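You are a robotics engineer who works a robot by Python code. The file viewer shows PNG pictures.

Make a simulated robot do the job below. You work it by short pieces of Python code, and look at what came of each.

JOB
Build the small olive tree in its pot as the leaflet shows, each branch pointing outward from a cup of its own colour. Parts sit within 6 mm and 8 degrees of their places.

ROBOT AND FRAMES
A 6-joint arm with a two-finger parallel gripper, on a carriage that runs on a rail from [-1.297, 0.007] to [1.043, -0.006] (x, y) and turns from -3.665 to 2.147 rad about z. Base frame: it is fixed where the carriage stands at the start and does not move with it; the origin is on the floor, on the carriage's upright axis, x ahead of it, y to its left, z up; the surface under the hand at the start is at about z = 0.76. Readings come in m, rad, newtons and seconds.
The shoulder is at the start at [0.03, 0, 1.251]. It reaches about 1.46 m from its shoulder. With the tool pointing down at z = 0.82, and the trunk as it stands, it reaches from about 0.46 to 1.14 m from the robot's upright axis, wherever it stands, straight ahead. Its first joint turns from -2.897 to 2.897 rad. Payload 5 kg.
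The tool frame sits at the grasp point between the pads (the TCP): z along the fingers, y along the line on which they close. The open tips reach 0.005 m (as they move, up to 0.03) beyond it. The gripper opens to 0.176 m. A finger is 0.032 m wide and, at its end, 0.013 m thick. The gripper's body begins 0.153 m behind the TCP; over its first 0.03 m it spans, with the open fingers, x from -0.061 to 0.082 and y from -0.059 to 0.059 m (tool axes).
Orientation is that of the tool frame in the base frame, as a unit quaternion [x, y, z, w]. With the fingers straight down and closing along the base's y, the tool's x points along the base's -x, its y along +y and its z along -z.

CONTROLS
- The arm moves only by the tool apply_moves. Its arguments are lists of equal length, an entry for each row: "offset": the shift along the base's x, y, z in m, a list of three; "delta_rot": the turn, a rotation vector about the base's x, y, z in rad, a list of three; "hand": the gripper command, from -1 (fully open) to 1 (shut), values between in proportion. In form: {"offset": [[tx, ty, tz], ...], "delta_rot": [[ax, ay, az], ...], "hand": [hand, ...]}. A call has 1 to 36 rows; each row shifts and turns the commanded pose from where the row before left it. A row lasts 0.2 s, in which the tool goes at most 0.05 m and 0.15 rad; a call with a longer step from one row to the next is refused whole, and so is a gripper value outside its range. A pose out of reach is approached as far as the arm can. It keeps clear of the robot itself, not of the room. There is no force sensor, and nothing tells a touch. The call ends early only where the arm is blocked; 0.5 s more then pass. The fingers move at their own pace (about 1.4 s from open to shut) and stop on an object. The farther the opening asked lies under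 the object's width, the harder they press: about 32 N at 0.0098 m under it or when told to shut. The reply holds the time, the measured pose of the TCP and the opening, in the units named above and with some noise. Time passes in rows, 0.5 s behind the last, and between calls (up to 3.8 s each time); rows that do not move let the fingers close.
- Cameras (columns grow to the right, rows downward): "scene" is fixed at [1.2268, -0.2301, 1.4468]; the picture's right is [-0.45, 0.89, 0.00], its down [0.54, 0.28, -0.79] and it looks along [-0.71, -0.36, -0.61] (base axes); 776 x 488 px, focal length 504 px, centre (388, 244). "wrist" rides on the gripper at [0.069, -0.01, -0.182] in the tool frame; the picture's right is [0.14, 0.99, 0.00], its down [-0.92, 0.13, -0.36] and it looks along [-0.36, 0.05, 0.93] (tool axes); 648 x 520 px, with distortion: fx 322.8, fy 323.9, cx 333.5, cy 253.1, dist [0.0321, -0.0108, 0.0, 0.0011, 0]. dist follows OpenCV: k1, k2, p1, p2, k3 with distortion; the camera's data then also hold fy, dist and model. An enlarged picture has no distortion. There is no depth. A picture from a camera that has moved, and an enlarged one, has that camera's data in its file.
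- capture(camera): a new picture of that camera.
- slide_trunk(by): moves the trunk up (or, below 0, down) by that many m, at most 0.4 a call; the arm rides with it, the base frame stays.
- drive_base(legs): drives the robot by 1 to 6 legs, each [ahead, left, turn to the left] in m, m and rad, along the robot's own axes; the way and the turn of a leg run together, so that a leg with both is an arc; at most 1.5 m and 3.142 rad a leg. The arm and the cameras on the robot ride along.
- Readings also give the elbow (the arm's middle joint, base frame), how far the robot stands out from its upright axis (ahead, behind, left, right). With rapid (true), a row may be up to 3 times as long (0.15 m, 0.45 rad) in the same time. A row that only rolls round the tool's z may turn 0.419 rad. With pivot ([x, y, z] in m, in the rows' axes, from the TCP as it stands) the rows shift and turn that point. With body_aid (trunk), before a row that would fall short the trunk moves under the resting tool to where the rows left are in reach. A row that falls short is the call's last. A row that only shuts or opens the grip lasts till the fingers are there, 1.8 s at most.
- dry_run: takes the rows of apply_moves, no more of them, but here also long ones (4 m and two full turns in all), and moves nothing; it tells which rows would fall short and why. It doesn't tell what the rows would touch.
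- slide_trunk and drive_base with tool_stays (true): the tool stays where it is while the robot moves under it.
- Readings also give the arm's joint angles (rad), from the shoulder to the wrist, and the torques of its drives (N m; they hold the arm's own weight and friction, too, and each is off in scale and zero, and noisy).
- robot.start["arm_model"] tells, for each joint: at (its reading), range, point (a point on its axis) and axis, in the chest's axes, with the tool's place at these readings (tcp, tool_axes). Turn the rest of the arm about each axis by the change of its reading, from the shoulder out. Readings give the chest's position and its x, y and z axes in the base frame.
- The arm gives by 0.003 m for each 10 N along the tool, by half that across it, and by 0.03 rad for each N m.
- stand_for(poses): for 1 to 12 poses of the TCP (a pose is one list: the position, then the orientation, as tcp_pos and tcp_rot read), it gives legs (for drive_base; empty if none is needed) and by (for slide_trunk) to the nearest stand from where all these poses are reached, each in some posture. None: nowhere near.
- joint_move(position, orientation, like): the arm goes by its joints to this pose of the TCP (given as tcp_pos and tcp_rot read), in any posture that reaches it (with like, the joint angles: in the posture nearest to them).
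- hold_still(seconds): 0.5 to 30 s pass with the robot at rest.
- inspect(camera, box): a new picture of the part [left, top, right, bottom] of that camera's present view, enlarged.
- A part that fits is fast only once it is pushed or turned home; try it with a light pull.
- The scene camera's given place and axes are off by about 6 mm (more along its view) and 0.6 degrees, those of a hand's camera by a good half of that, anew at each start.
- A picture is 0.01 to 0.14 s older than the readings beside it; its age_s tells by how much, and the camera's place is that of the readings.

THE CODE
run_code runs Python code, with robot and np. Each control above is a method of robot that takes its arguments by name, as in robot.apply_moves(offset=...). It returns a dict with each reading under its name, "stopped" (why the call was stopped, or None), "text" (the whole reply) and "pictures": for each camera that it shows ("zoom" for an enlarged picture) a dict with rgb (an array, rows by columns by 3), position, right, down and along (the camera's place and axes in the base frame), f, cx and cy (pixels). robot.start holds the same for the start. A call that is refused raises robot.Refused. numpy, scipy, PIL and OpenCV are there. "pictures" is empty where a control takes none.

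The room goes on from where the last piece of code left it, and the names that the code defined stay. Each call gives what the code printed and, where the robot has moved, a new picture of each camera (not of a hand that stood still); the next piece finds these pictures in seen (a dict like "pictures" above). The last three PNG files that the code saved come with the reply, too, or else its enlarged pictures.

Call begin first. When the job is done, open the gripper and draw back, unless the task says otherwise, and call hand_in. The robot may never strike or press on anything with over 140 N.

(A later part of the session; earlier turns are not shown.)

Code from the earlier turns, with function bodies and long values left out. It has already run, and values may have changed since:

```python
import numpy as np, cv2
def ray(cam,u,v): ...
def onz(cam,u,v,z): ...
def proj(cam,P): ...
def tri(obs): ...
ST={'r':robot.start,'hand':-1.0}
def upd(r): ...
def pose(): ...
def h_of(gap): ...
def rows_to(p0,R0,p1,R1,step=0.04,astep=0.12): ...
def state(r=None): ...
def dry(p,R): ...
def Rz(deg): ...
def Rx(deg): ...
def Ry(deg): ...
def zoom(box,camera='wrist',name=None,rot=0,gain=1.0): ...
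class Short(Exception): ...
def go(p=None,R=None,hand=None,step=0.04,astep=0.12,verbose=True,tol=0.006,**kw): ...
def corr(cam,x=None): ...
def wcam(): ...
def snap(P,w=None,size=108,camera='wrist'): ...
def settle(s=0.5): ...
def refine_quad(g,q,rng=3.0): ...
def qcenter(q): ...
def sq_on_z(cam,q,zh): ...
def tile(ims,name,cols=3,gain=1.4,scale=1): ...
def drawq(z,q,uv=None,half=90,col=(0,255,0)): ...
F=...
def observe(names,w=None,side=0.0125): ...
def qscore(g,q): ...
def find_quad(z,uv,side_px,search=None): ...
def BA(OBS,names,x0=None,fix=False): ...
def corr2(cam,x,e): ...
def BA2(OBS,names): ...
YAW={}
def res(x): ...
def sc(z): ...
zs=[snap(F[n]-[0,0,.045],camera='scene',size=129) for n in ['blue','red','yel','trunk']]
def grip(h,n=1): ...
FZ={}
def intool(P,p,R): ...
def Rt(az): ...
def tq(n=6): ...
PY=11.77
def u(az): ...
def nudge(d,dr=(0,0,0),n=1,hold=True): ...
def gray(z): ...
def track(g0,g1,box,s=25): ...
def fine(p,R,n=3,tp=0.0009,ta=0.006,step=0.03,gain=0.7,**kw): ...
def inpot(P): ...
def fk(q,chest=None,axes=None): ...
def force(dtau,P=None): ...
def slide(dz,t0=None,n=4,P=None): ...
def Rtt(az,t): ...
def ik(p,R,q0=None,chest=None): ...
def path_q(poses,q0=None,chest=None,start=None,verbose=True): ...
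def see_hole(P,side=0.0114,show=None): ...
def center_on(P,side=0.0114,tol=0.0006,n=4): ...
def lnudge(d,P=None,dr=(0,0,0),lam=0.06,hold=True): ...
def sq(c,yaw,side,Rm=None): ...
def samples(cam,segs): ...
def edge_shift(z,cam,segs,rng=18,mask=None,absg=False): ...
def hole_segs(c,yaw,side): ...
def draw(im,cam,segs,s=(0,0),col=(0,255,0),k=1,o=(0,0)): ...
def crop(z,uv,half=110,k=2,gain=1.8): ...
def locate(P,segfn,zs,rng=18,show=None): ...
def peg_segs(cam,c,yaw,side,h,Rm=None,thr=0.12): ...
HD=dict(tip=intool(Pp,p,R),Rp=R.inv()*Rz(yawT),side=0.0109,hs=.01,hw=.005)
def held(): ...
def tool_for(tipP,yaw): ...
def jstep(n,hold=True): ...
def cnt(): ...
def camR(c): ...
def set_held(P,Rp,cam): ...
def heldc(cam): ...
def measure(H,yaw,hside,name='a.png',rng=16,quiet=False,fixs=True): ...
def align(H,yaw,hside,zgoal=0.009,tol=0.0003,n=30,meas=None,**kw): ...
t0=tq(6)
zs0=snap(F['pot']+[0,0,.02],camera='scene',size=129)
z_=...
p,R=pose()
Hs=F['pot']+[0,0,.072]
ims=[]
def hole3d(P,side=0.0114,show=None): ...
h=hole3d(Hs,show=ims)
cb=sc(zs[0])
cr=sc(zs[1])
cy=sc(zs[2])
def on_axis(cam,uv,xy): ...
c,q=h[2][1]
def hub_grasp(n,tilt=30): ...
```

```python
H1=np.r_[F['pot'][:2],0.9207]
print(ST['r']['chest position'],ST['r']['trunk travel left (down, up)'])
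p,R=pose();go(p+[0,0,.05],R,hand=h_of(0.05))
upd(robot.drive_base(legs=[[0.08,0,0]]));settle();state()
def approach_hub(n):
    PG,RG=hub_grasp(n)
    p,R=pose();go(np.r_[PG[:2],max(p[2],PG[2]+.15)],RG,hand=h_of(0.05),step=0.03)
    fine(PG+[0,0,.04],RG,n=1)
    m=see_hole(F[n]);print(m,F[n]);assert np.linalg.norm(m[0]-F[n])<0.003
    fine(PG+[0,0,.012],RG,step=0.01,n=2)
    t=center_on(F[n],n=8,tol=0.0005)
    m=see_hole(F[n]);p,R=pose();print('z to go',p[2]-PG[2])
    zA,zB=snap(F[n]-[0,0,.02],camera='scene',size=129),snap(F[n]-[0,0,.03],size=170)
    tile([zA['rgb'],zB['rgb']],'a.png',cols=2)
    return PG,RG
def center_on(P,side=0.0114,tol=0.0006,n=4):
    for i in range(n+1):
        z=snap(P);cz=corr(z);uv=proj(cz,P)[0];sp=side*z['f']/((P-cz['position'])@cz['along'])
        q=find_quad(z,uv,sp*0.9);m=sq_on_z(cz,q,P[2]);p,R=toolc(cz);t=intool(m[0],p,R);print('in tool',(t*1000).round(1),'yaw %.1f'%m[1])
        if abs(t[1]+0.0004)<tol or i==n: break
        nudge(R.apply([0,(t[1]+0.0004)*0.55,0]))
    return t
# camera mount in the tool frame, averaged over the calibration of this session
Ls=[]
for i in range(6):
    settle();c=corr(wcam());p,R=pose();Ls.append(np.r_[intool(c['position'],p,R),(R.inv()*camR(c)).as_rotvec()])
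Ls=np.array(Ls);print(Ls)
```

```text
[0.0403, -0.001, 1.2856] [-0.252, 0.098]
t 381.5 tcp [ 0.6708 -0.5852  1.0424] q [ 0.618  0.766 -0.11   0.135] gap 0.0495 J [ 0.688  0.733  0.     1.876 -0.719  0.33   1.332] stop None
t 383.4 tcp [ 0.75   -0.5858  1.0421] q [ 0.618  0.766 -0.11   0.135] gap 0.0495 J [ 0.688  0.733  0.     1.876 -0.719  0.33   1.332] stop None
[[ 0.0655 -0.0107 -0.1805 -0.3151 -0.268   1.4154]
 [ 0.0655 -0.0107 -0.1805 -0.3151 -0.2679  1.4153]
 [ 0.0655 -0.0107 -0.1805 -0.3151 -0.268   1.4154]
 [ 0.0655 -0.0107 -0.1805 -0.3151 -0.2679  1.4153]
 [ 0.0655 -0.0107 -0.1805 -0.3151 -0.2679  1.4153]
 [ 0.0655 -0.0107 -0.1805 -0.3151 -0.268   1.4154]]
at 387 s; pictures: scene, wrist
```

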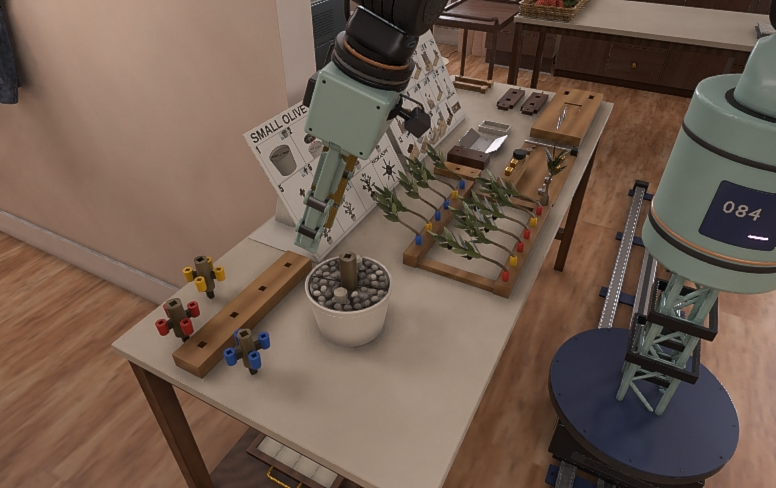

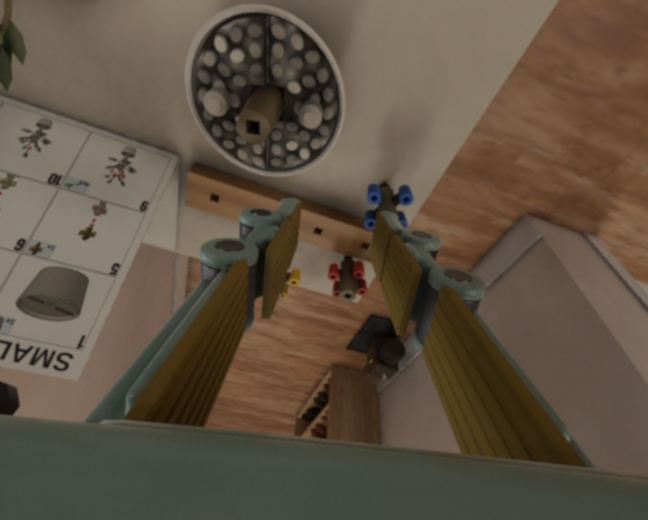

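```python
p_,R_,_,zw_=FZ[0.012];c_=corr(zw_)
MNT=(intool(c_['position'],p_,R_),R_.inv()*camR(c_));print(MNT[0],MNT[1].as_rotvec())
def toolc(cam):
    R=camR(cam)*MNT[1].inv();return cam['position']-R.apply(MNT[0]),R
PG,RG=approach_hub('red')
```

```text
[ 0.065  -0.0126 -0.1801] [-0.316  -0.2676  1.4137]
t 388.8 tcp [ 0.851  -0.8178  1.0425] q [ 0.771  0.585 -0.204  0.151] gap 0.0495 J [ 0.724  1.054  0.     1.133 -0.644  0.831  1.532] stop None
fine 1 err mm [ 0.3 -0.   0.7] deg [ 0.01 -0.38  0.3 ] gap 0.0495 J [ 0.723  1.185  0.     1.141 -0.752  0.712  1.674]
(array([ 0.8495, -0.8257,  0.8568]), np.float64(-15.608204952536141), np.float64(0.011466218753240475)) [ 0.8488 -0.8272  0.8568]
fine 0 err mm [-0.6  0.2 -0.6] deg [-0.1   0.13  0.25] gap 0.0495 J [ 0.721  1.223  0.     1.122 -0.771  0.707  1.695]
in tool [ 3.9  1.2 24.6] yaw -15.7
in tool [ 3.6  0.4 23.7] yaw -15.6
in tool [ 3.7  0.4 23.8] yaw -15.6
in tool [ 3.8 -0.2 23.8] yaw -15.6
z to go 0.012112926742456898
at 396 s; pictures: scene, wrist, a.png
```

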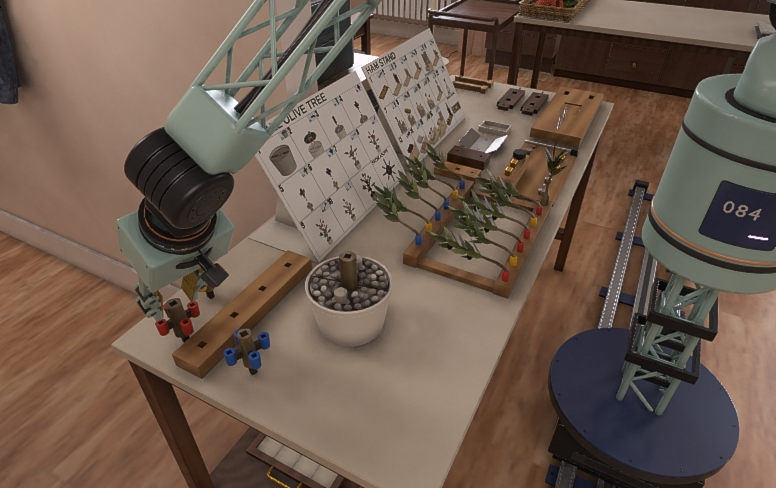

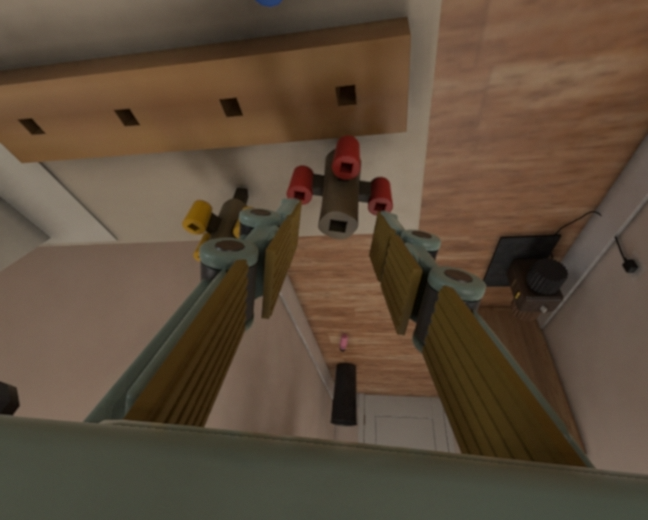

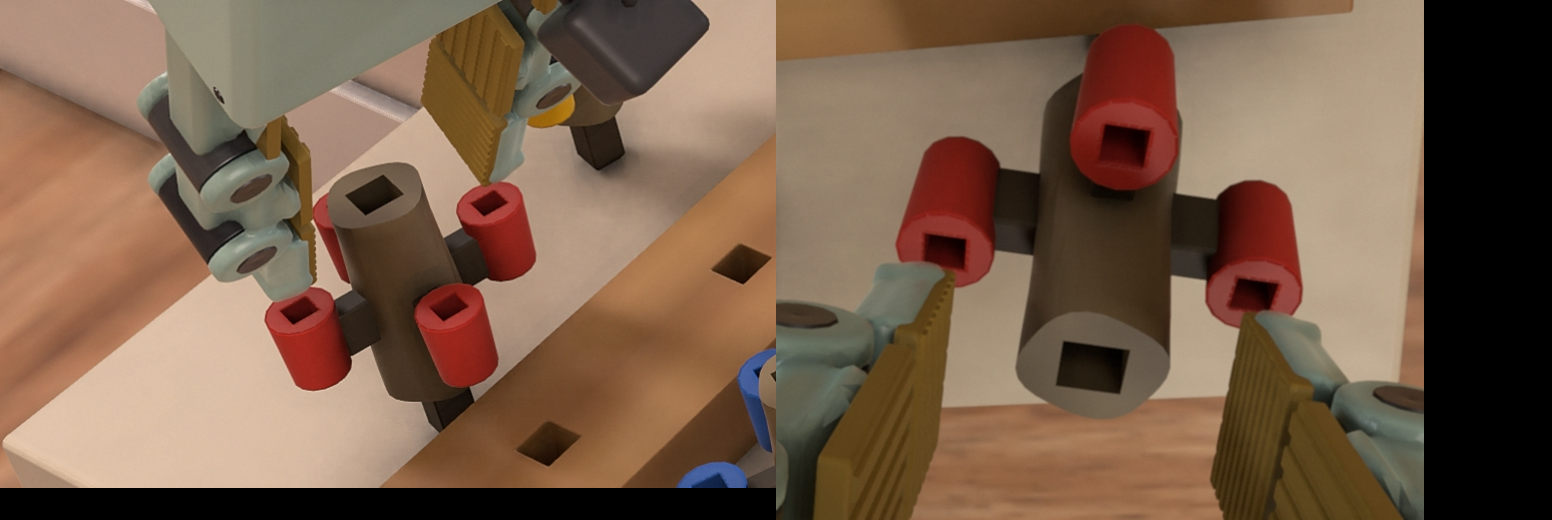

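```python
def hub_grasp(n,tilt=38):
    RG=Rtt(90+YAW[n],tilt);return F[n]-[0,0,.0145]-RG.apply([.006,0,.028]),RG
slide(0.03)
PG,RG=hub_grasp('red')
path_q([(PG+[0,0,.05],RG),(PG,RG),(PG+[0,0,.2],RG),(np.r_[F['pot'][:2]+[-.003,.012],.923+.115],Rtt(101.8,38))])
p,R=pose();go(p+[0,0,.03],R)
def approach_hub(n,high=True):
    PG,RG=hub_grasp(n)
    if high: p,R=pose();go(np.r_[PG[:2],max(p[2],PG[2]+.15)],RG,hand=h_of(0.05),step=0.03)
    else: go(PG+[0,0,.07],RG,step=0.02)
    fine(PG+[0,0,.04],RG,n=1)
    m=see_hole(F[n]);print(m,F[n]);assert np.linalg.norm(m[0]-F[n])<0.003
    fine(PG+[0,0,.012],RG,step=0.01,n=2)
    t=center_on(F[n],n=8,tol=0.0005)
    p,R=pose();print('z to go',p[2]-PG[2],'from camera',(R.apply(t-[.006,0,.028])[2]-.0145))
    zA,zB=snap(F[n]-[0,0,.02],camera='scene',size=129),snap(F[n]-[0,0,.04],size=170)
    tile([zA['rgb'],zB['rgb']],'a.png',cols=2)
    return PG,RG
PG,RG=approach_hub('red',False)
```

```text
q [ 0.68  1.22  0.    1.18 -1.01  0.73  1.94] min|J6| 0.71 maxstep 0.13 ok
q [ 0.68  1.28  0.    1.15 -1.04  0.71  1.98] min|J6| 0.71 maxstep 0.03 ok
q [ 0.68  1.05  0.    1.21 -0.9   0.8   1.78] min|J6| 0.72 maxstep 0.04 ok
q [ 0.67  0.76  0.    2.2  -2.25  0.53  2.91] min|J6| 0.48 maxstep 0.15 ok
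t 398.5 tcp [ 0.8532 -0.8194  0.9413] q [ 0.77   0.582 -0.209  0.157] gap 0.0495 J [ 0.721  1.189  0.     1.126 -0.749  0.731  1.672] stop None
t 399.4 tcp [ 0.8521 -0.8139  0.937 ] q [ 0.751  0.574 -0.259  0.199] gap 0.0495 J [ 0.682  1.192  0.     1.197 -1.011  0.73   1.93 ] stop None
fine 1 err mm [-0.   0.9 -0.9] deg [-0.17 -0.08 -0.27] gap 0.0495 J [ 0.682  1.232  0.     1.173 -1.021  0.728  1.953]
(array([ 0.85  , -0.8272,  0.8568]), np.float64(-15.65430259731795), np.float64(0.011472317109028275)) [ 0.8488 -0.8272  0.8568]
fine 1 err mm [-0.4 -0.3 -0.3] deg [-0.13  0.05  0.12] gap 0.0495 J [ 0.684  1.264  0.     1.162 -1.045  0.71   1.974]
in tool [ 5.6  1.  25.8] yaw -15.7
in tool [ 5.5  1.  26. ] yaw -15.6
in tool [ 4.7 -0.4 25.7] yaw -15.7
z to go 0.011203368095478838 from camera -0.01187460760514026
at 406 s; pictures: scene, wrist, a.png
```

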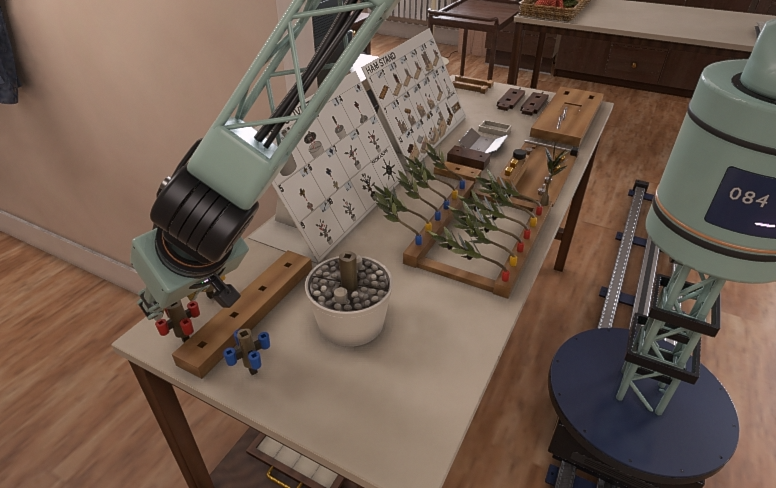

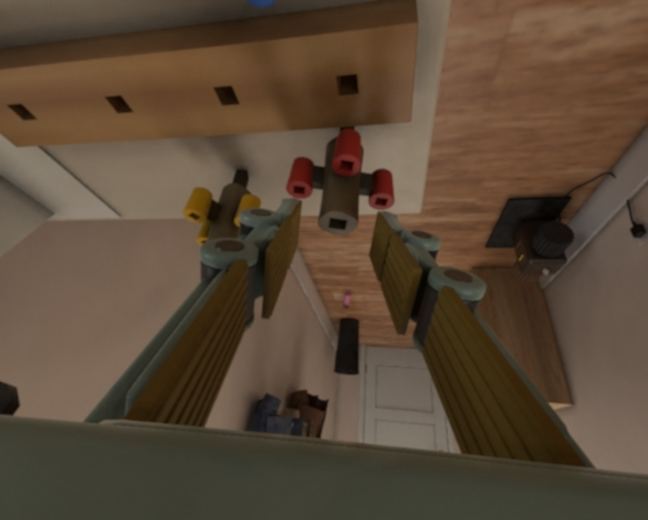

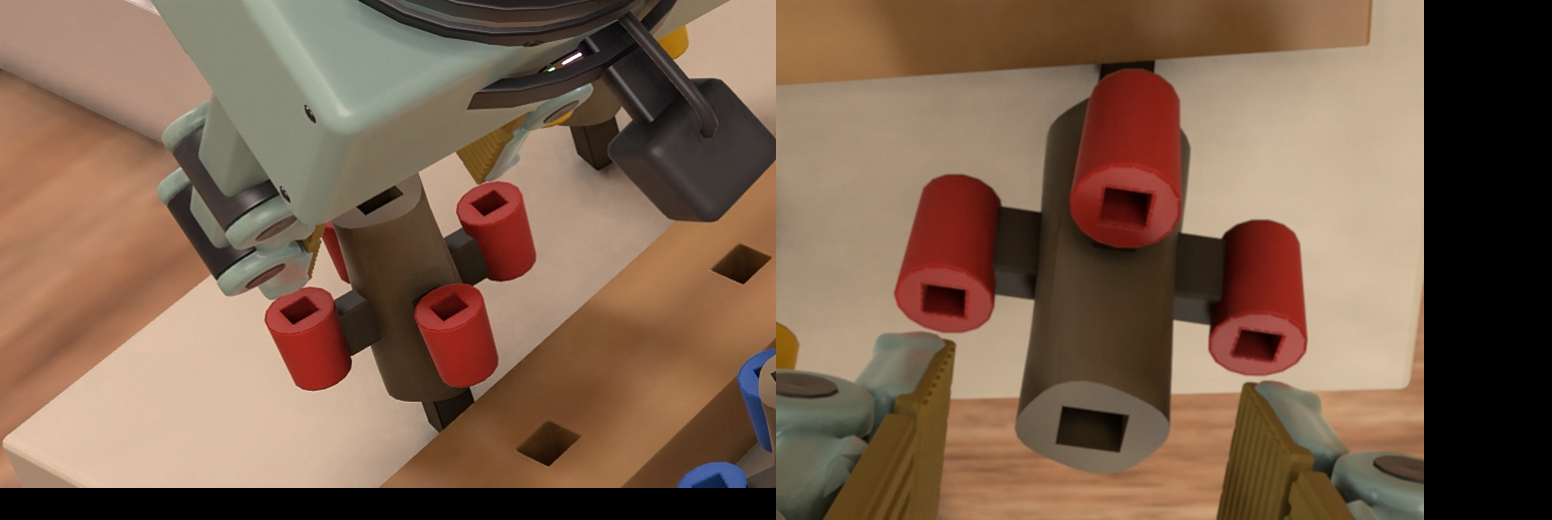

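```python
def take_hub(n,dz):
    slide(-dz)
    grip(h_of(0.033));settle()
    grip(h_of(0.008));settle();state()
    z=snap(F[n]);cz=corr(z);uv=proj(cz,F[n])[0];q=find_quad(z,uv,0.9*.0114*z['f']/((F[n]-cz['position'])@cz['along']))
    m=sq_on_z(cz,q,F[n][2]);print('after grip',m,intool(m[0],*toolc(cz)))
    set_held(m[0]-[0,0,.096],Rz(m[1]),cz);HD['topc']=camR(cz).inv().apply(m[0]-cz['position'])
    slide(0.02)
    p,R=pose();go(p+[0,0,.14],R,step=0.025);settle()
def refine_held(rng=14,name='a.png'):
    cw=corr(wcam());tipP,Rp=heldc(cw);ims=[]
    zA,zB=snap(tipP+[0,0,.02],camera='scene',size=129),snap(tipP+[0,0,.01],size=108);cw=corr(zB);tipP,Rp=heldc(cw)
    (Pp,e),q=locate(tipP,lambda cam,P,h:peg_segs(cam,P,0,HD['side'],h,Rp),[(zA,sc(zA),dict(h=HD['hs'])),(zB,cw,dict(h=HD['hw']))],rng=rng,show=ims)
    print('peg moved by',((Pp-tipP)*1000).round(2),'err',e,q,'axis',Rp.apply([0,0,1]))
    tile(ims,name,gain=1)
    s,_=edge_shift(zB,cw,peg_segs(cw,tipP,0,HD['side'],HD['hw'],Rp),rng);o,dd=ray(cw,*(proj(cw,tipP)[0]+s))
    Pw=o+dd*((Pp-o)@dd);set_held(Pw,Rp,cw)
    p,R=toolc(cw);HD['tip']=intool(Pw,p,R);HD['Rp']=R.inv()*Rp
take_hub('red',0.0113)
HD.update(side=0.0109,hs=.01,hw=.005)
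cw=corr(wcam());tipP,Rp=heldc(cw);p,R=toolc(cw);HD['tip']=intool(tipP,p,R);HD['Rp']=R.inv()*Rp
go(np.array([0.80,-0.70,1.06]),R,step=0.025)
upd(robot.drive_base(legs=[[-0.1,0,0]]));settle()
p1,R1=tool_for(H1+[0.05,0.03,.06],PY);path_q([(p1,R1)]);go(p1,R1,step=0.025,astep=0.08);settle()
refine_held()
```

```text
t 409.7 tcp [ 0.8529 -0.8169  0.8684] q [ 0.751  0.575 -0.259  0.197] gap 0.0264 J [ 0.684  1.269  0.     1.154 -1.038  0.714  1.967] stop None
after grip (array([ 0.8506, -0.8255,  0.8568]), np.float64(-15.905501726235935), np.float64(0.011377055539499206)) [-0.0016 -0.0008  0.0155]
t 412.9 tcp [ 0.8534 -0.8168  1.0274] q [ 0.752  0.574 -0.258  0.196] gap 0.0264 J [ 0.684  1.101  0.     1.206 -0.929  0.775  1.822] stop None
t 415.2 tcp [ 0.8    -0.7006  1.0621] q [ 0.753  0.574 -0.257  0.193] gap 0.0264 J [ 0.621  0.93   0.     1.566 -1.07   0.712  2.082] stop None
q [ 0.51  0.76  0.    1.95 -1.65  0.48  2.39] min|J6| 0.48 maxstep 0.11 ok
t 419.5 tcp [ 0.7227 -0.5513  1.0883] q [ 0.593  0.737 -0.204  0.251] gap 0.0264 J [ 0.51   0.763  0.     1.943 -1.635  0.48   2.375] stop None
peg moved by [ 1.2  -1.5   1.32] err [0.0004032432685593155, 0.0004032432685589901] [np.float64(0.47), np.float64(0.42)] axis [ 0.0025 -0.0047  1.    ]
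at 420 s; pictures: scene, wrist, a.png
```

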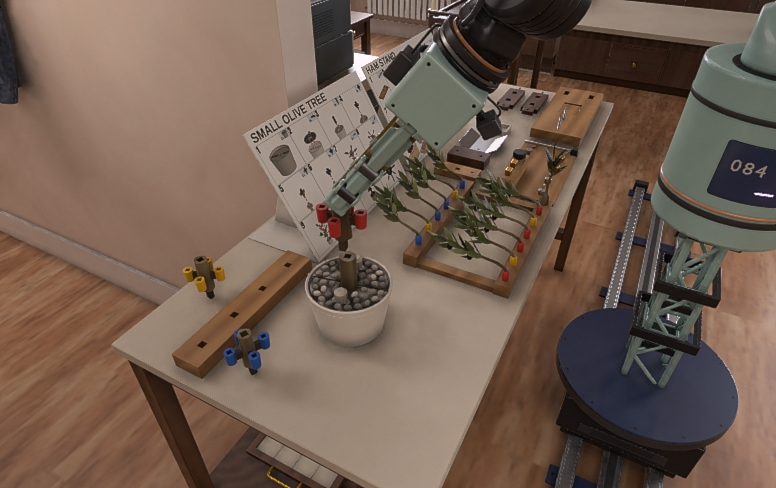

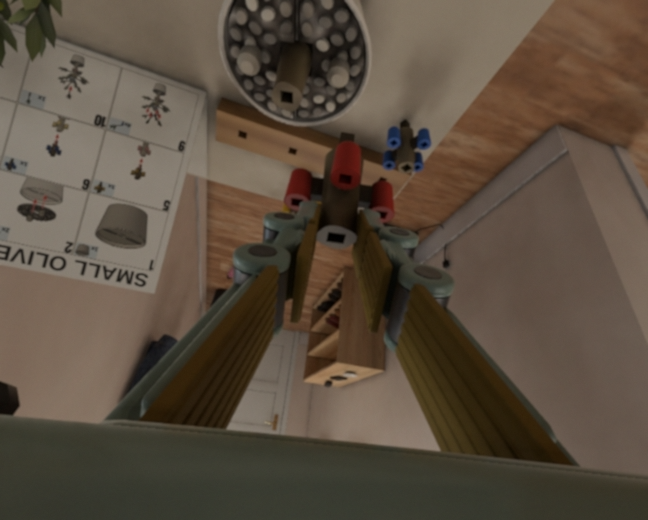

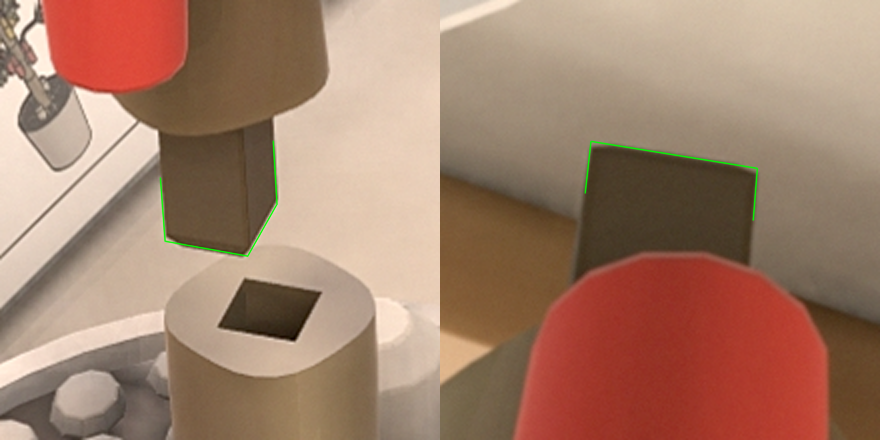

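```python
def scene_hole(P,side=0.0114,xy=None):
    z=snap(P,camera='scene',size=129);c=sc(z);uv=proj(c,P)[0];sp=side*z['f']/((P-c['position'])@c['along'])
    q=find_quad(z,uv,sp*0.85,search=sp*0.6)
    if q is None: print('no quad');return None
    o,dd=ray(c,*qcenter(q))
    Q=o+dd*((P-o)@dd) if xy is None else on_axis(c,qcenter(q),xy)
    if xy is not None: Q=o+dd*((Q-o)@dd)
    a=sq_on_z(c,q,Q[2]);print('scene hole',Q,'yaw %.2f side %.2f'%(a[1],a[2]*1000));return Q,a[1]
H1,y1=scene_hole(H1,xy=F['pot'][:2]);y1=11.9
p1,R1=tool_for(H1+[0,0,.035],y1);go(p1,R1,step=0.02)
p1,R1=tool_for(H1+[0,0,.013],y1);fine(p1,R1,step=0.008,n=1)
d=measure(H1,y1,0.0114)
```

```text
scene hole [ 0.6717 -0.5912  0.9206] yaw 11.92 side 11.46
t 421.3 tcp [ 0.668  -0.5775  1.0621] q [ 0.591  0.739 -0.206  0.251] gap 0.0264 J [ 0.583  0.777  0.     2.023 -1.904  0.473  2.594] stop None
fine 1 err mm [1.5 0.2 2.2] deg [ 0.17 -0.23 -0.1 ] gap 0.0264 J [ 0.585  0.808  0.     2.019 -1.955  0.478  2.653]
peg-hole mm [-0.09  0.48 14.62] res 0.13 wrist-only [-0.2  0.7 14.8] q [0.19, 0.59, 0.48, 0.0] spw [-0.2  1.1]
at 424 s; pictures: scene, wrist, a.png
```

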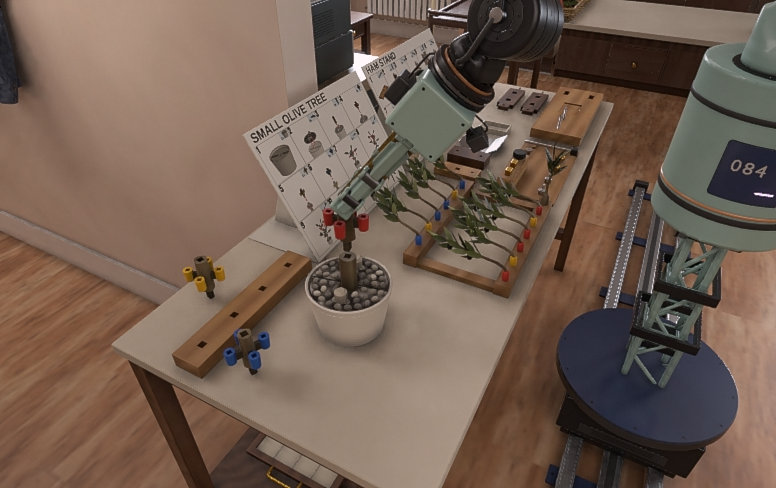

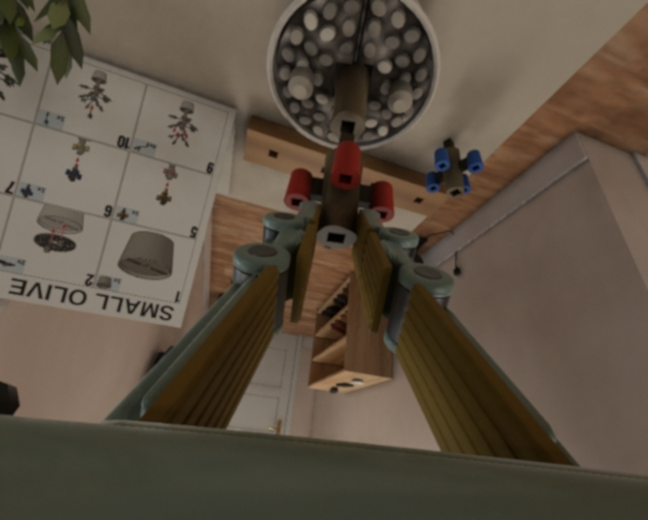

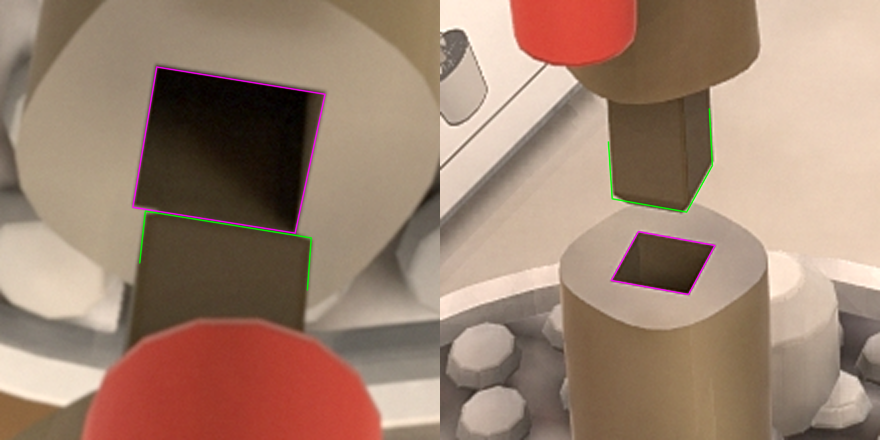

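```python
def insert(d,full=0.026,fmax=7,fstop=3.5):
    t0=tq(6);ST['t0']=t0;P=None
    f=slide(-(d[2]-0.001),t0);dep=-0.001
    while dep<full+0.008:
        dz=0.0015 if (dep<0.004 or dep>full-0.004) else min(0.004,full-0.003-dep)
        dz=max(dz,0.0015)
        f=slide(-dz,t0);dep+=dz
        lim=fstop if dep<full-0.005 else fmax
        if f[2]>lim or np.linalg.norm(f[:2])>7:
            f=force(tq(6)-t0)
            if f[2]>lim-0.7 or np.linalg.norm(f[:2])>6: break
    print('stopped at commanded depth %.1f'%(dep*1000),'F',f.round(1),'est. real %.1f'%(dep*1000-f[2]/2.3));return dep,f
d=align(H1,y1,0.0114,zgoal=0.015)
dep,f=insert(d)
zA,zB=snap(H1+[0,0,.02],camera='scene',size=129),snap(H1+[0,0,.02],size=140)
tile([zA['rgb'],zB['rgb']],'b.png',cols=2,gain=1.6)
```

```text
-0.1,0.5,14.6(0.2) | -0.1,0.5,14.6(0.1) | 1.3,0.1,14.4(0.0) | -0.0,0.4,15.3(0.0) | 0.0,0.3,14.2(0.2)
aligned after 4 [ 0.02  0.31 14.17]
dz -13.2 [ 0.6693 -0.5795  1.0278] F [-0.1 -0.5  0.1]
dz -1.5 [ 0.6691 -0.5793  1.0261] F [-0.6 -0.4  0.1]
dz -1.5 [ 0.6702 -0.5791  1.0253] F [-0.7  0.5  0.4]
dz -1.5 [ 0.6696 -0.5795  1.0244] F [-0.2 -0.1  0.1]
dz -1.5 [ 0.6683 -0.5793  1.0233] F [-1.4  1.3  1.4]
dz -4.0 [ 0.6689 -0.5792  1.0186] F [-0.4 -0.8 -0.7]
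dz -4.0 [ 0.6701 -0.5802  1.0148] F [-0.3 -0.8  0. ]
dz -4.0 [ 0.6687 -0.5807  1.01  ] F [-1.1  0.1  0.1]
dz -4.0 [ 0.67   -0.5793  1.006 ] F [ 0.2 -0.   0.1]
dz -2.0 [ 0.6692 -0.5801  1.0031] F [ 0.2 -0.6  0.1]
dz -1.5 [ 0.6689 -0.5798  1.0028] F [-0.6  0.   0.2]
dz -1.5 [ 0.6697 -0.5793  1.0019] F [-0.5  0.6  3.1]
dz -1.5 [ 0.6697 -0.5791  1.0018] F [ 0.7 -0.9  6.3]
dz -1.5 [ 0.6697 -0.579   1.0018] F [-0.5 -0.6  8.8]
stopped at commanded depth 29.0 F [-0.5 -0.6  8.2] est. real 25.4
at 472 s; pictures: scene, wrist, a.png, b.png
```

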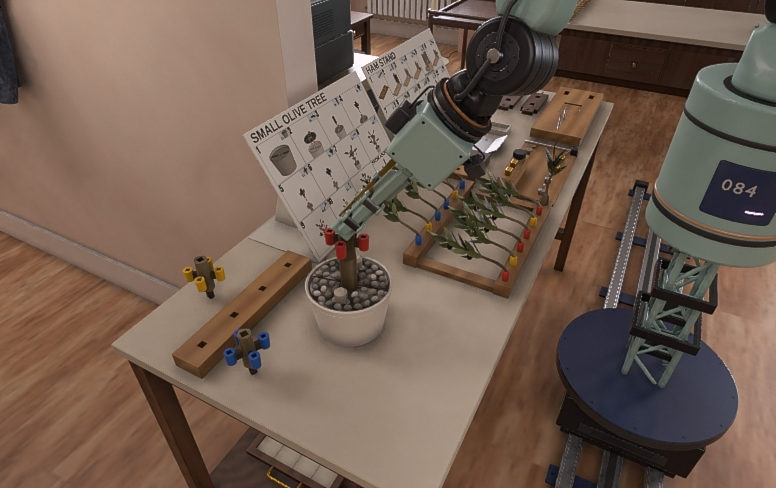

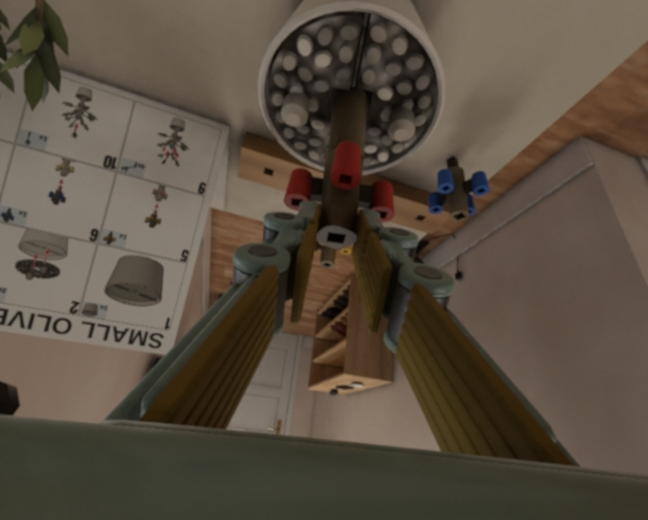

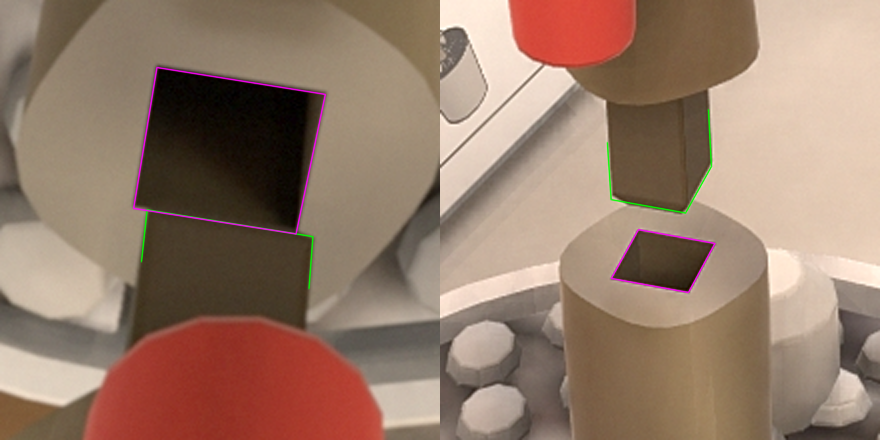

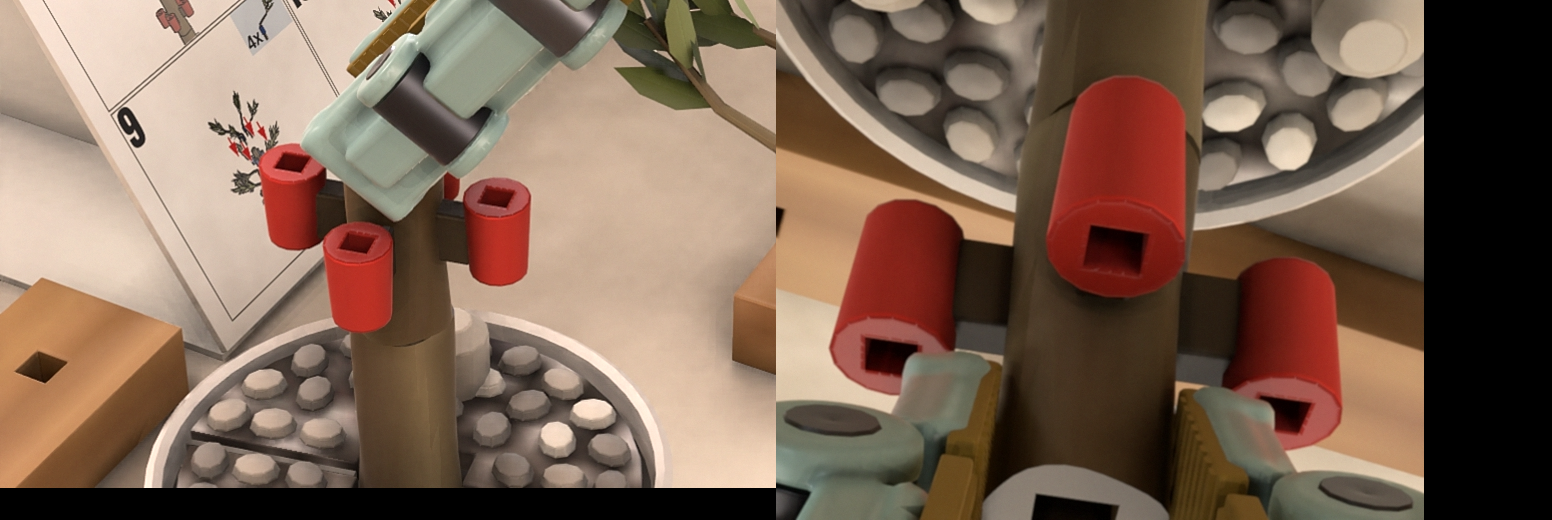

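```python
t0=ST['t0'];zs0=snap(H1+[0,0,.02],camera='scene',size=129)
slide(-0.003,t0);slide(0.007,t0);slide(0.002,t0)
z_=snap(H1+[0,0,.02],camera='scene',size=129);print('cup',track(gray(zs0),gray(z_),(460,170,540,290)))
tile([zs0['rgb'],z_['rgb']],'a.png',cols=2,gain=1.6)
slide(-0.004,t0)
def release(g=0.040,up=0.03):
    grip(h_of(g));settle();slide(up)
release()
H2,y2=scene_hole(H1+[0,0,.070],xy=F['pot'][:2]) or (None,None)
```

```text
dz -3.0 [ 0.6694 -0.5785  1.0018] F [ 0.3 -1.  14.8]
dz 7.0 [ 0.6689 -0.5799  1.0017] F [-1.1  0.7  1.5]
dz 2.0 [ 0.6691 -0.5795  1.0041] F [-0.5 -0.  -0.1]
cup [-1.5509 -6.9822]
dz -4.0 [ 0.6694 -0.5793  1.0021] F [-0.2 -1.1  5.4]
no quad
at 485 s; pictures: scene, wrist, a.png
```

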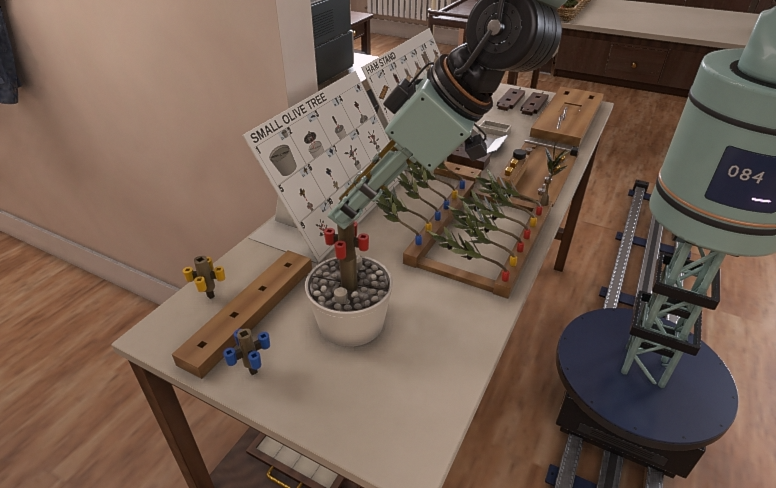

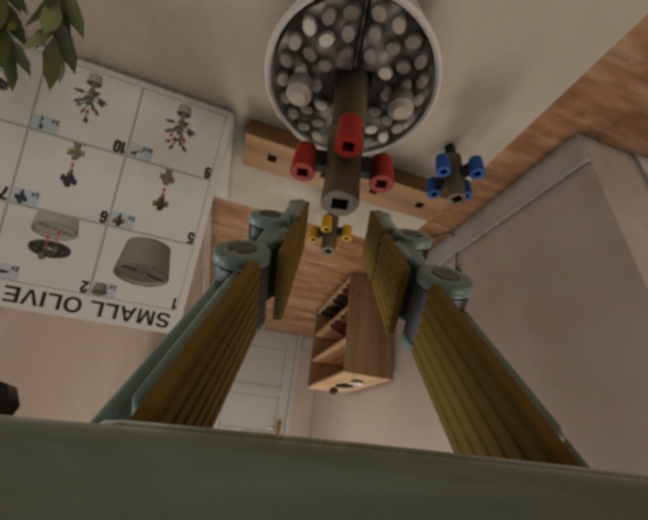

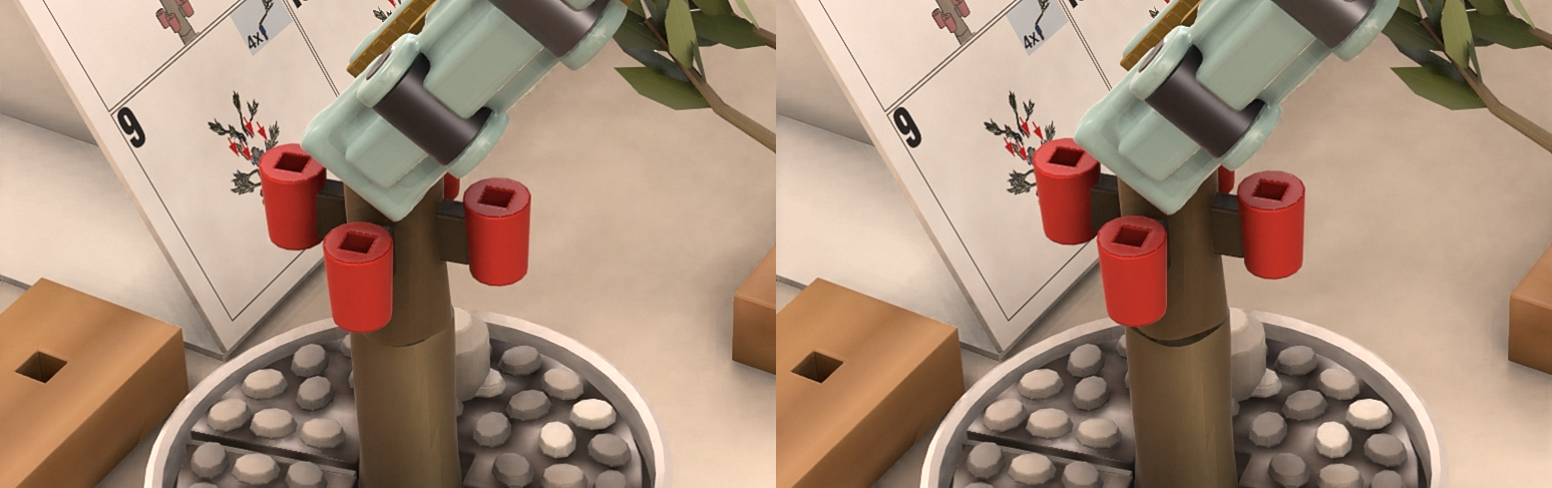

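```python
p,R=pose();go(p+[0.0,0,.04],R)
H2,y2=scene_hole(H1+[0,0,.070],xy=F['pot'][:2])
print(see_hole(H2))
go([0.76,-0.66,1.08],R,step=0.03)
upd(robot.drive_base(legs=[[0.1,0,0]]));settle()
PG,RG=approach_hub('yel')
```

```text
t 485.8 tcp [ 0.6687 -0.58    1.0697] q [ 0.591  0.739 -0.202  0.253] gap 0.0401 J [ 0.586  0.747  0.     2.019 -1.85   0.459  2.529] stop None
scene hole [ 0.6718 -0.5914  0.9908] yaw 12.21 side 11.45
(array([ 0.6719, -0.5906,  0.9908]), np.float64(11.950151302776444), np.float64(0.011427405521263001))
t 487.3 tcp [ 0.7591 -0.6584  1.0782] q [ 0.592  0.737 -0.205  0.252] gap 0.0401 J [ 0.602  0.84   0.     1.719 -1.422  0.443  2.042] stop None
t 491.9 tcp [ 0.7427 -0.8584  1.0786] q [ 0.751  0.574 -0.258  0.198] gap 0.05 J [ 0.798  0.965  0.     1.393 -1.007  0.681  1.819] stop None
fine 0 err mm [-0.2 -0.2 -0.7] deg [0.03 0.08 0.02] gap 0.05 J [ 0.796  1.162  0.     1.356 -1.197  0.609  2.058]
(array([ 0.7425, -0.8697,  0.8569]), np.float64(-15.30400730185756), np.float64(0.011446921924821921)) [ 0.7414 -0.8705  0.8569]
fine 2 err mm [1.1 0.3 0.6] deg [-0.    0.05 -0.57] gap 0.05 J [ 0.794  1.199  0.     1.333 -1.211  0.607  2.086]
in tool [ 4.9  0.4 26.2] yaw -15.3
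in tool [ 4.9  0.4 26.2] yaw -15.3
in tool [ 5.3 -1.1 25.1] yaw -15.1
in tool [ 6.2 -1.  25. ] yaw -15.3
in tool [ 6.2 -1.1 25. ] yaw -14.8
in tool [ 5.5  0.5 27.1] yaw -15.4
in tool [ 5.5 -1.  24.3] yaw -15.4
in tool [ 5.5 -1.  24.4] yaw -15.4
in tool [ 4.2 -0.1 27.3] yaw -15.3
z to go 0.011352931554117207 from camera -0.012883004543803981
at 505 s; pictures: scene, wrist, a.png
```

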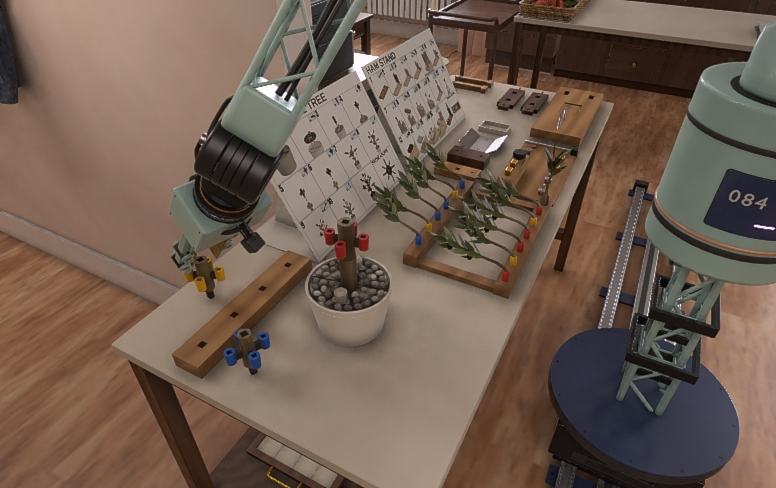

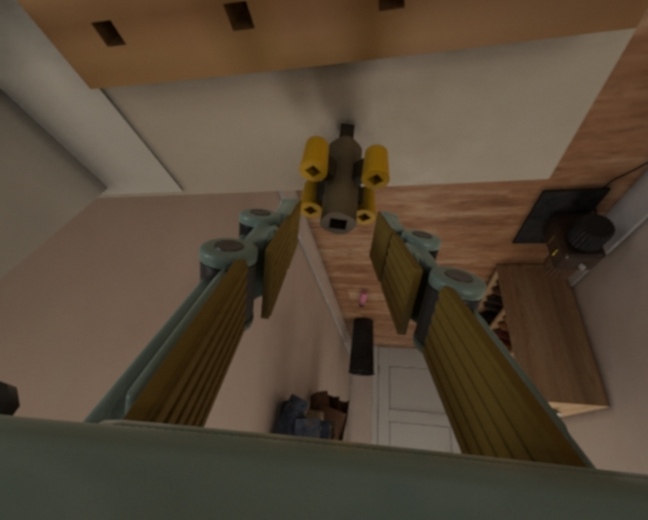

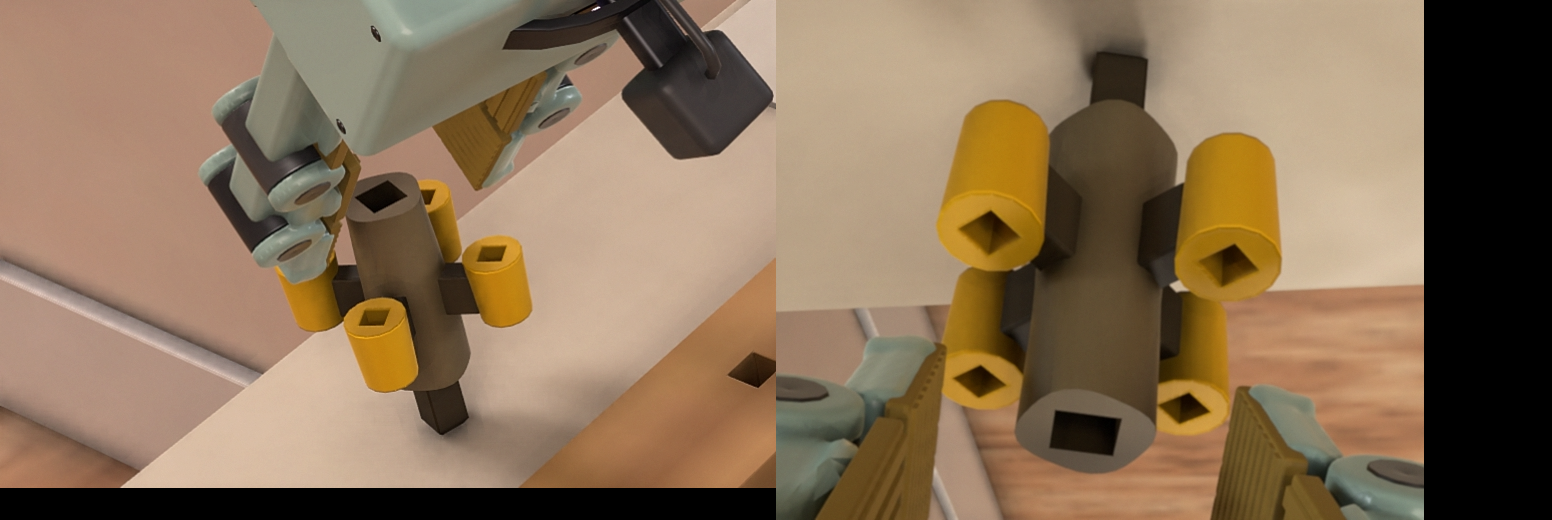

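```python
def sync_held():
    cw=corr(wcam());tipP,Rp=heldc(cw);p,R=toolc(cw);HD['tip']=intool(tipP,p,R);HD['Rp']=R.inv()*Rp
take_hub('yel',0.012);sync_held()
p,R=pose();go([p[0],p[1],1.16],R,step=0.03)
go(np.array([0.80,-0.70,1.16]),R,step=0.025)
upd(robot.drive_base(legs=[[-0.1,0,0]]));settle()
y2=12.0
p1,R1=tool_for(H2+[0.03,-0.02,.05],y2);path_q([(p1,R1)]);go(p1,R1,step=0.025,astep=0.08);settle()
refine_held()
```

```text
t 508.6 tcp [ 0.7457 -0.8586  0.8691] q [ 0.754  0.57  -0.26   0.195] gap 0.0243 J [ 0.794  1.203  0.     1.33  -1.21   0.609  2.086] stop None
after grip (array([ 0.7423, -0.8689,  0.8569]), np.float64(-15.301428044619792), np.float64(0.011367673913888796)) [-0.002  -0.0007  0.0169]
t 511.7 tcp [ 0.7462 -0.8592  1.0277] q [ 0.754  0.571 -0.258  0.196] gap 0.0243 J [ 0.796  1.031  0.     1.377 -1.051  0.66   1.89 ] stop None
t 513.7 tcp [ 0.7473 -0.8591  1.1614] q [ 0.755  0.57  -0.259  0.195] gap 0.0243 J [ 0.794  0.897  0.     1.358 -0.906  0.749  1.698] stop None
t 515.7 tcp [ 0.8002 -0.6987  1.1591] q [ 0.753  0.572 -0.26   0.196] gap 0.0243 J [ 0.621  0.817  0.     1.553 -0.967  0.78   1.941] stop None
q [ 0.58  0.68  0.    1.91 -1.48  0.45  2.14] min|J6| 0.45 maxstep 0.13 ok
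t 519.9 tcp [ 0.6992 -0.5991  1.1472] q [ 0.597  0.733 -0.208  0.251] gap 0.0243 J [ 0.579  0.688  0.     1.909 -1.475  0.459  2.136] stop None
peg moved by [ 0.36 -0.49  1.83] err [0.0001826834496950311, 0.00018268344969487194] [np.float64(0.49), np.float64(0.52)] axis [0.004  0.0019 1.    ]
at 520 s; pictures: scene, wrist, a.png
```

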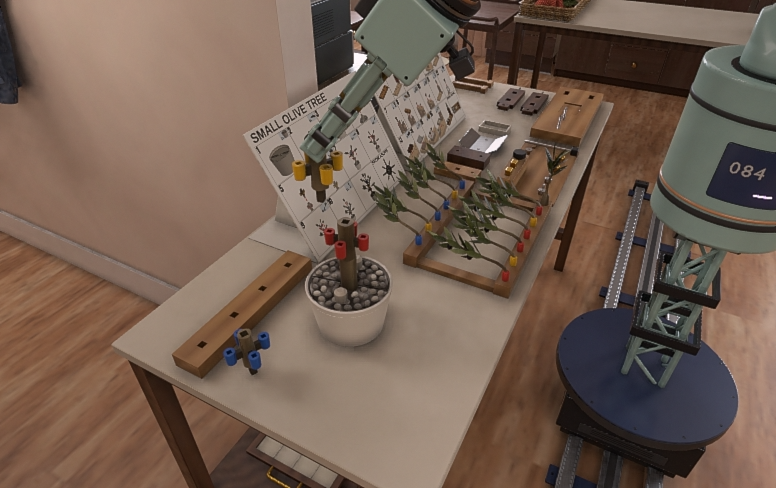

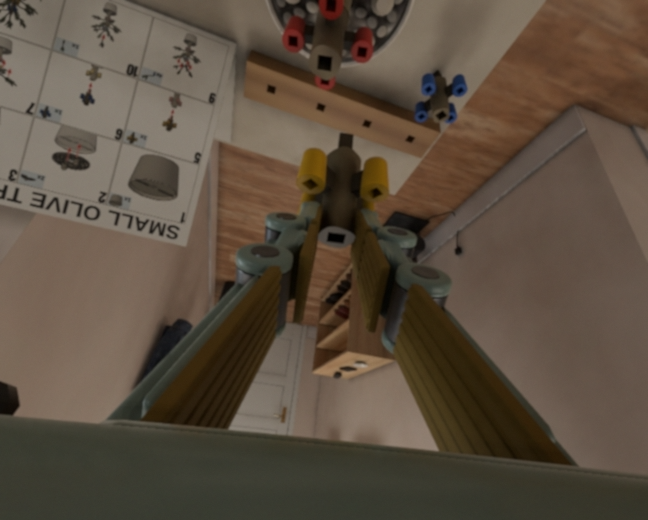

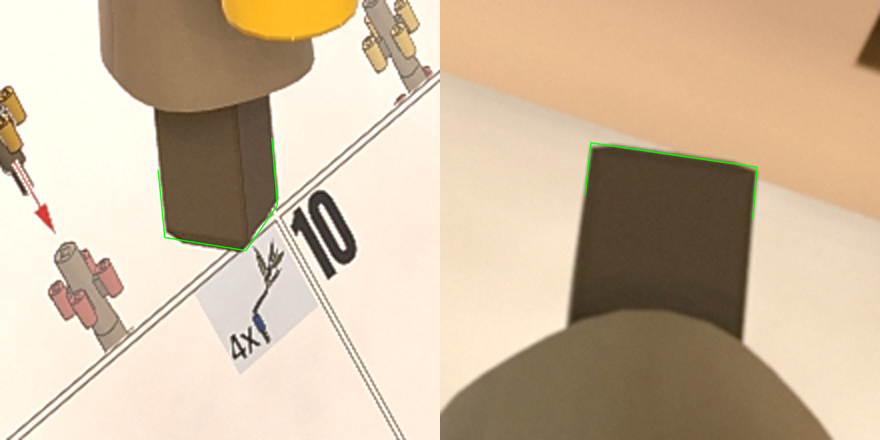

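```python
p1,R1=tool_for(H2+[0,0,.035],y2);go(p1,R1,step=0.02)
p1,R1=tool_for(H2+[0,0,.015],y2);fine(p1,R1,step=0.008,n=1)
d=align(H2,y2,0.0114,zgoal=0.015)
assert np.abs(d[:2]).max()<0.0007
dep,f=insert(d)
zA,zB=snap(H2+[0,0,.02],camera='scene',size=129),snap(H2+[0,0,.02],size=140)
tile([zA['rgb'],zB['rgb']],'b.png',cols=2,gain=1.6)
```

```text
t 521.2 tcp [ 0.6692 -0.5795  1.1349] q [ 0.598  0.733 -0.204  0.252] gap 0.0243 J [ 0.581  0.672  0.     2.004 -1.651  0.45   2.332] stop None
fine 1 err mm [-0.7  0.3 -1.2] deg [0.   0.39 0.01] gap 0.0243 J [ 0.578  0.703  0.     2.002 -1.688  0.461  2.375]
-0.6,-0.7,13.6(0.2) | 0.3,-0.3,13.5(0.2) | 0.3,-0.3,13.5(0.1) | 0.3,-0.3,13.5(0.1) | 0.3,-0.3,13.5(0.1) | 0.3,-0.4,13.5(0.2) | -1.0,-0.0,13.5(0.2) | -0.1,0.2,13.5(0.6) | -0.1,0.2,13.6(0.6) | -0.1,0.2,13.5(0.6) | 1.0,-0.0,13.9(0.2) | 0.2,-0.6,12.8(0.2) | 0.6,0.8,14.5(0.1) | 0.2,-0.6,14.4(0.1) | 0.1,-0.6,14.4(0.1) | 0.1,-0.6,14.4(0.1) | -0.3,0.2,14.3(0.2)
aligned after 16 [-0.26  0.21 14.29]
dz -13.3 [ 0.6706 -0.5782  1.0992] F [-0.1  0.6 -0.1]
dz -1.5 [ 0.6692 -0.5776  1.0967] F [-0.  -0.   0.3]
dz -1.5 [ 0.6707 -0.5764  1.0955] F [0.6 0.4 0.4]
dz -1.5 [ 0.6697 -0.5784  1.0938] F [ 0.6 -0.3 -0.7]
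dz -1.5 [ 0.6697 -0.5774  1.0935] F [0.3 0.9 0.9]
dz -4.0 [ 0.6699 -0.5777  1.0887] F [0.  0.7 0.4]
dz -4.0 [ 0.6699 -0.5779  1.0842] F [ 1.2 -0.4  0. ]
dz -4.0 [ 0.6706 -0.5793  1.0805] F [0.2 0.5 0.5]
dz -4.0 [ 0.6697 -0.5792  1.0768] F [0.1 0.6 0.2]
dz -2.0 [ 0.6703 -0.5789  1.075 ] F [0.  1.1 0.6]
dz -1.5 [ 0.669  -0.578   1.0728] F [ 0.8 -0.2 -0.3]
dz -1.5 [ 0.669  -0.5778  1.0728] F [ 1.2 -0.   2.7]
dz -1.5 [ 0.669  -0.5776  1.0727] F [ 0.6 -0.1  5.2]
dz -1.5 [ 0.6695 -0.5771  1.0721] F [ 1.5 -0.6  9.2]
stopped at commanded depth 29.0 F [ 1.  -0.3  8.4] est. real 25.3
at 582 s; pictures: scene, wrist, a.png, b.png
```

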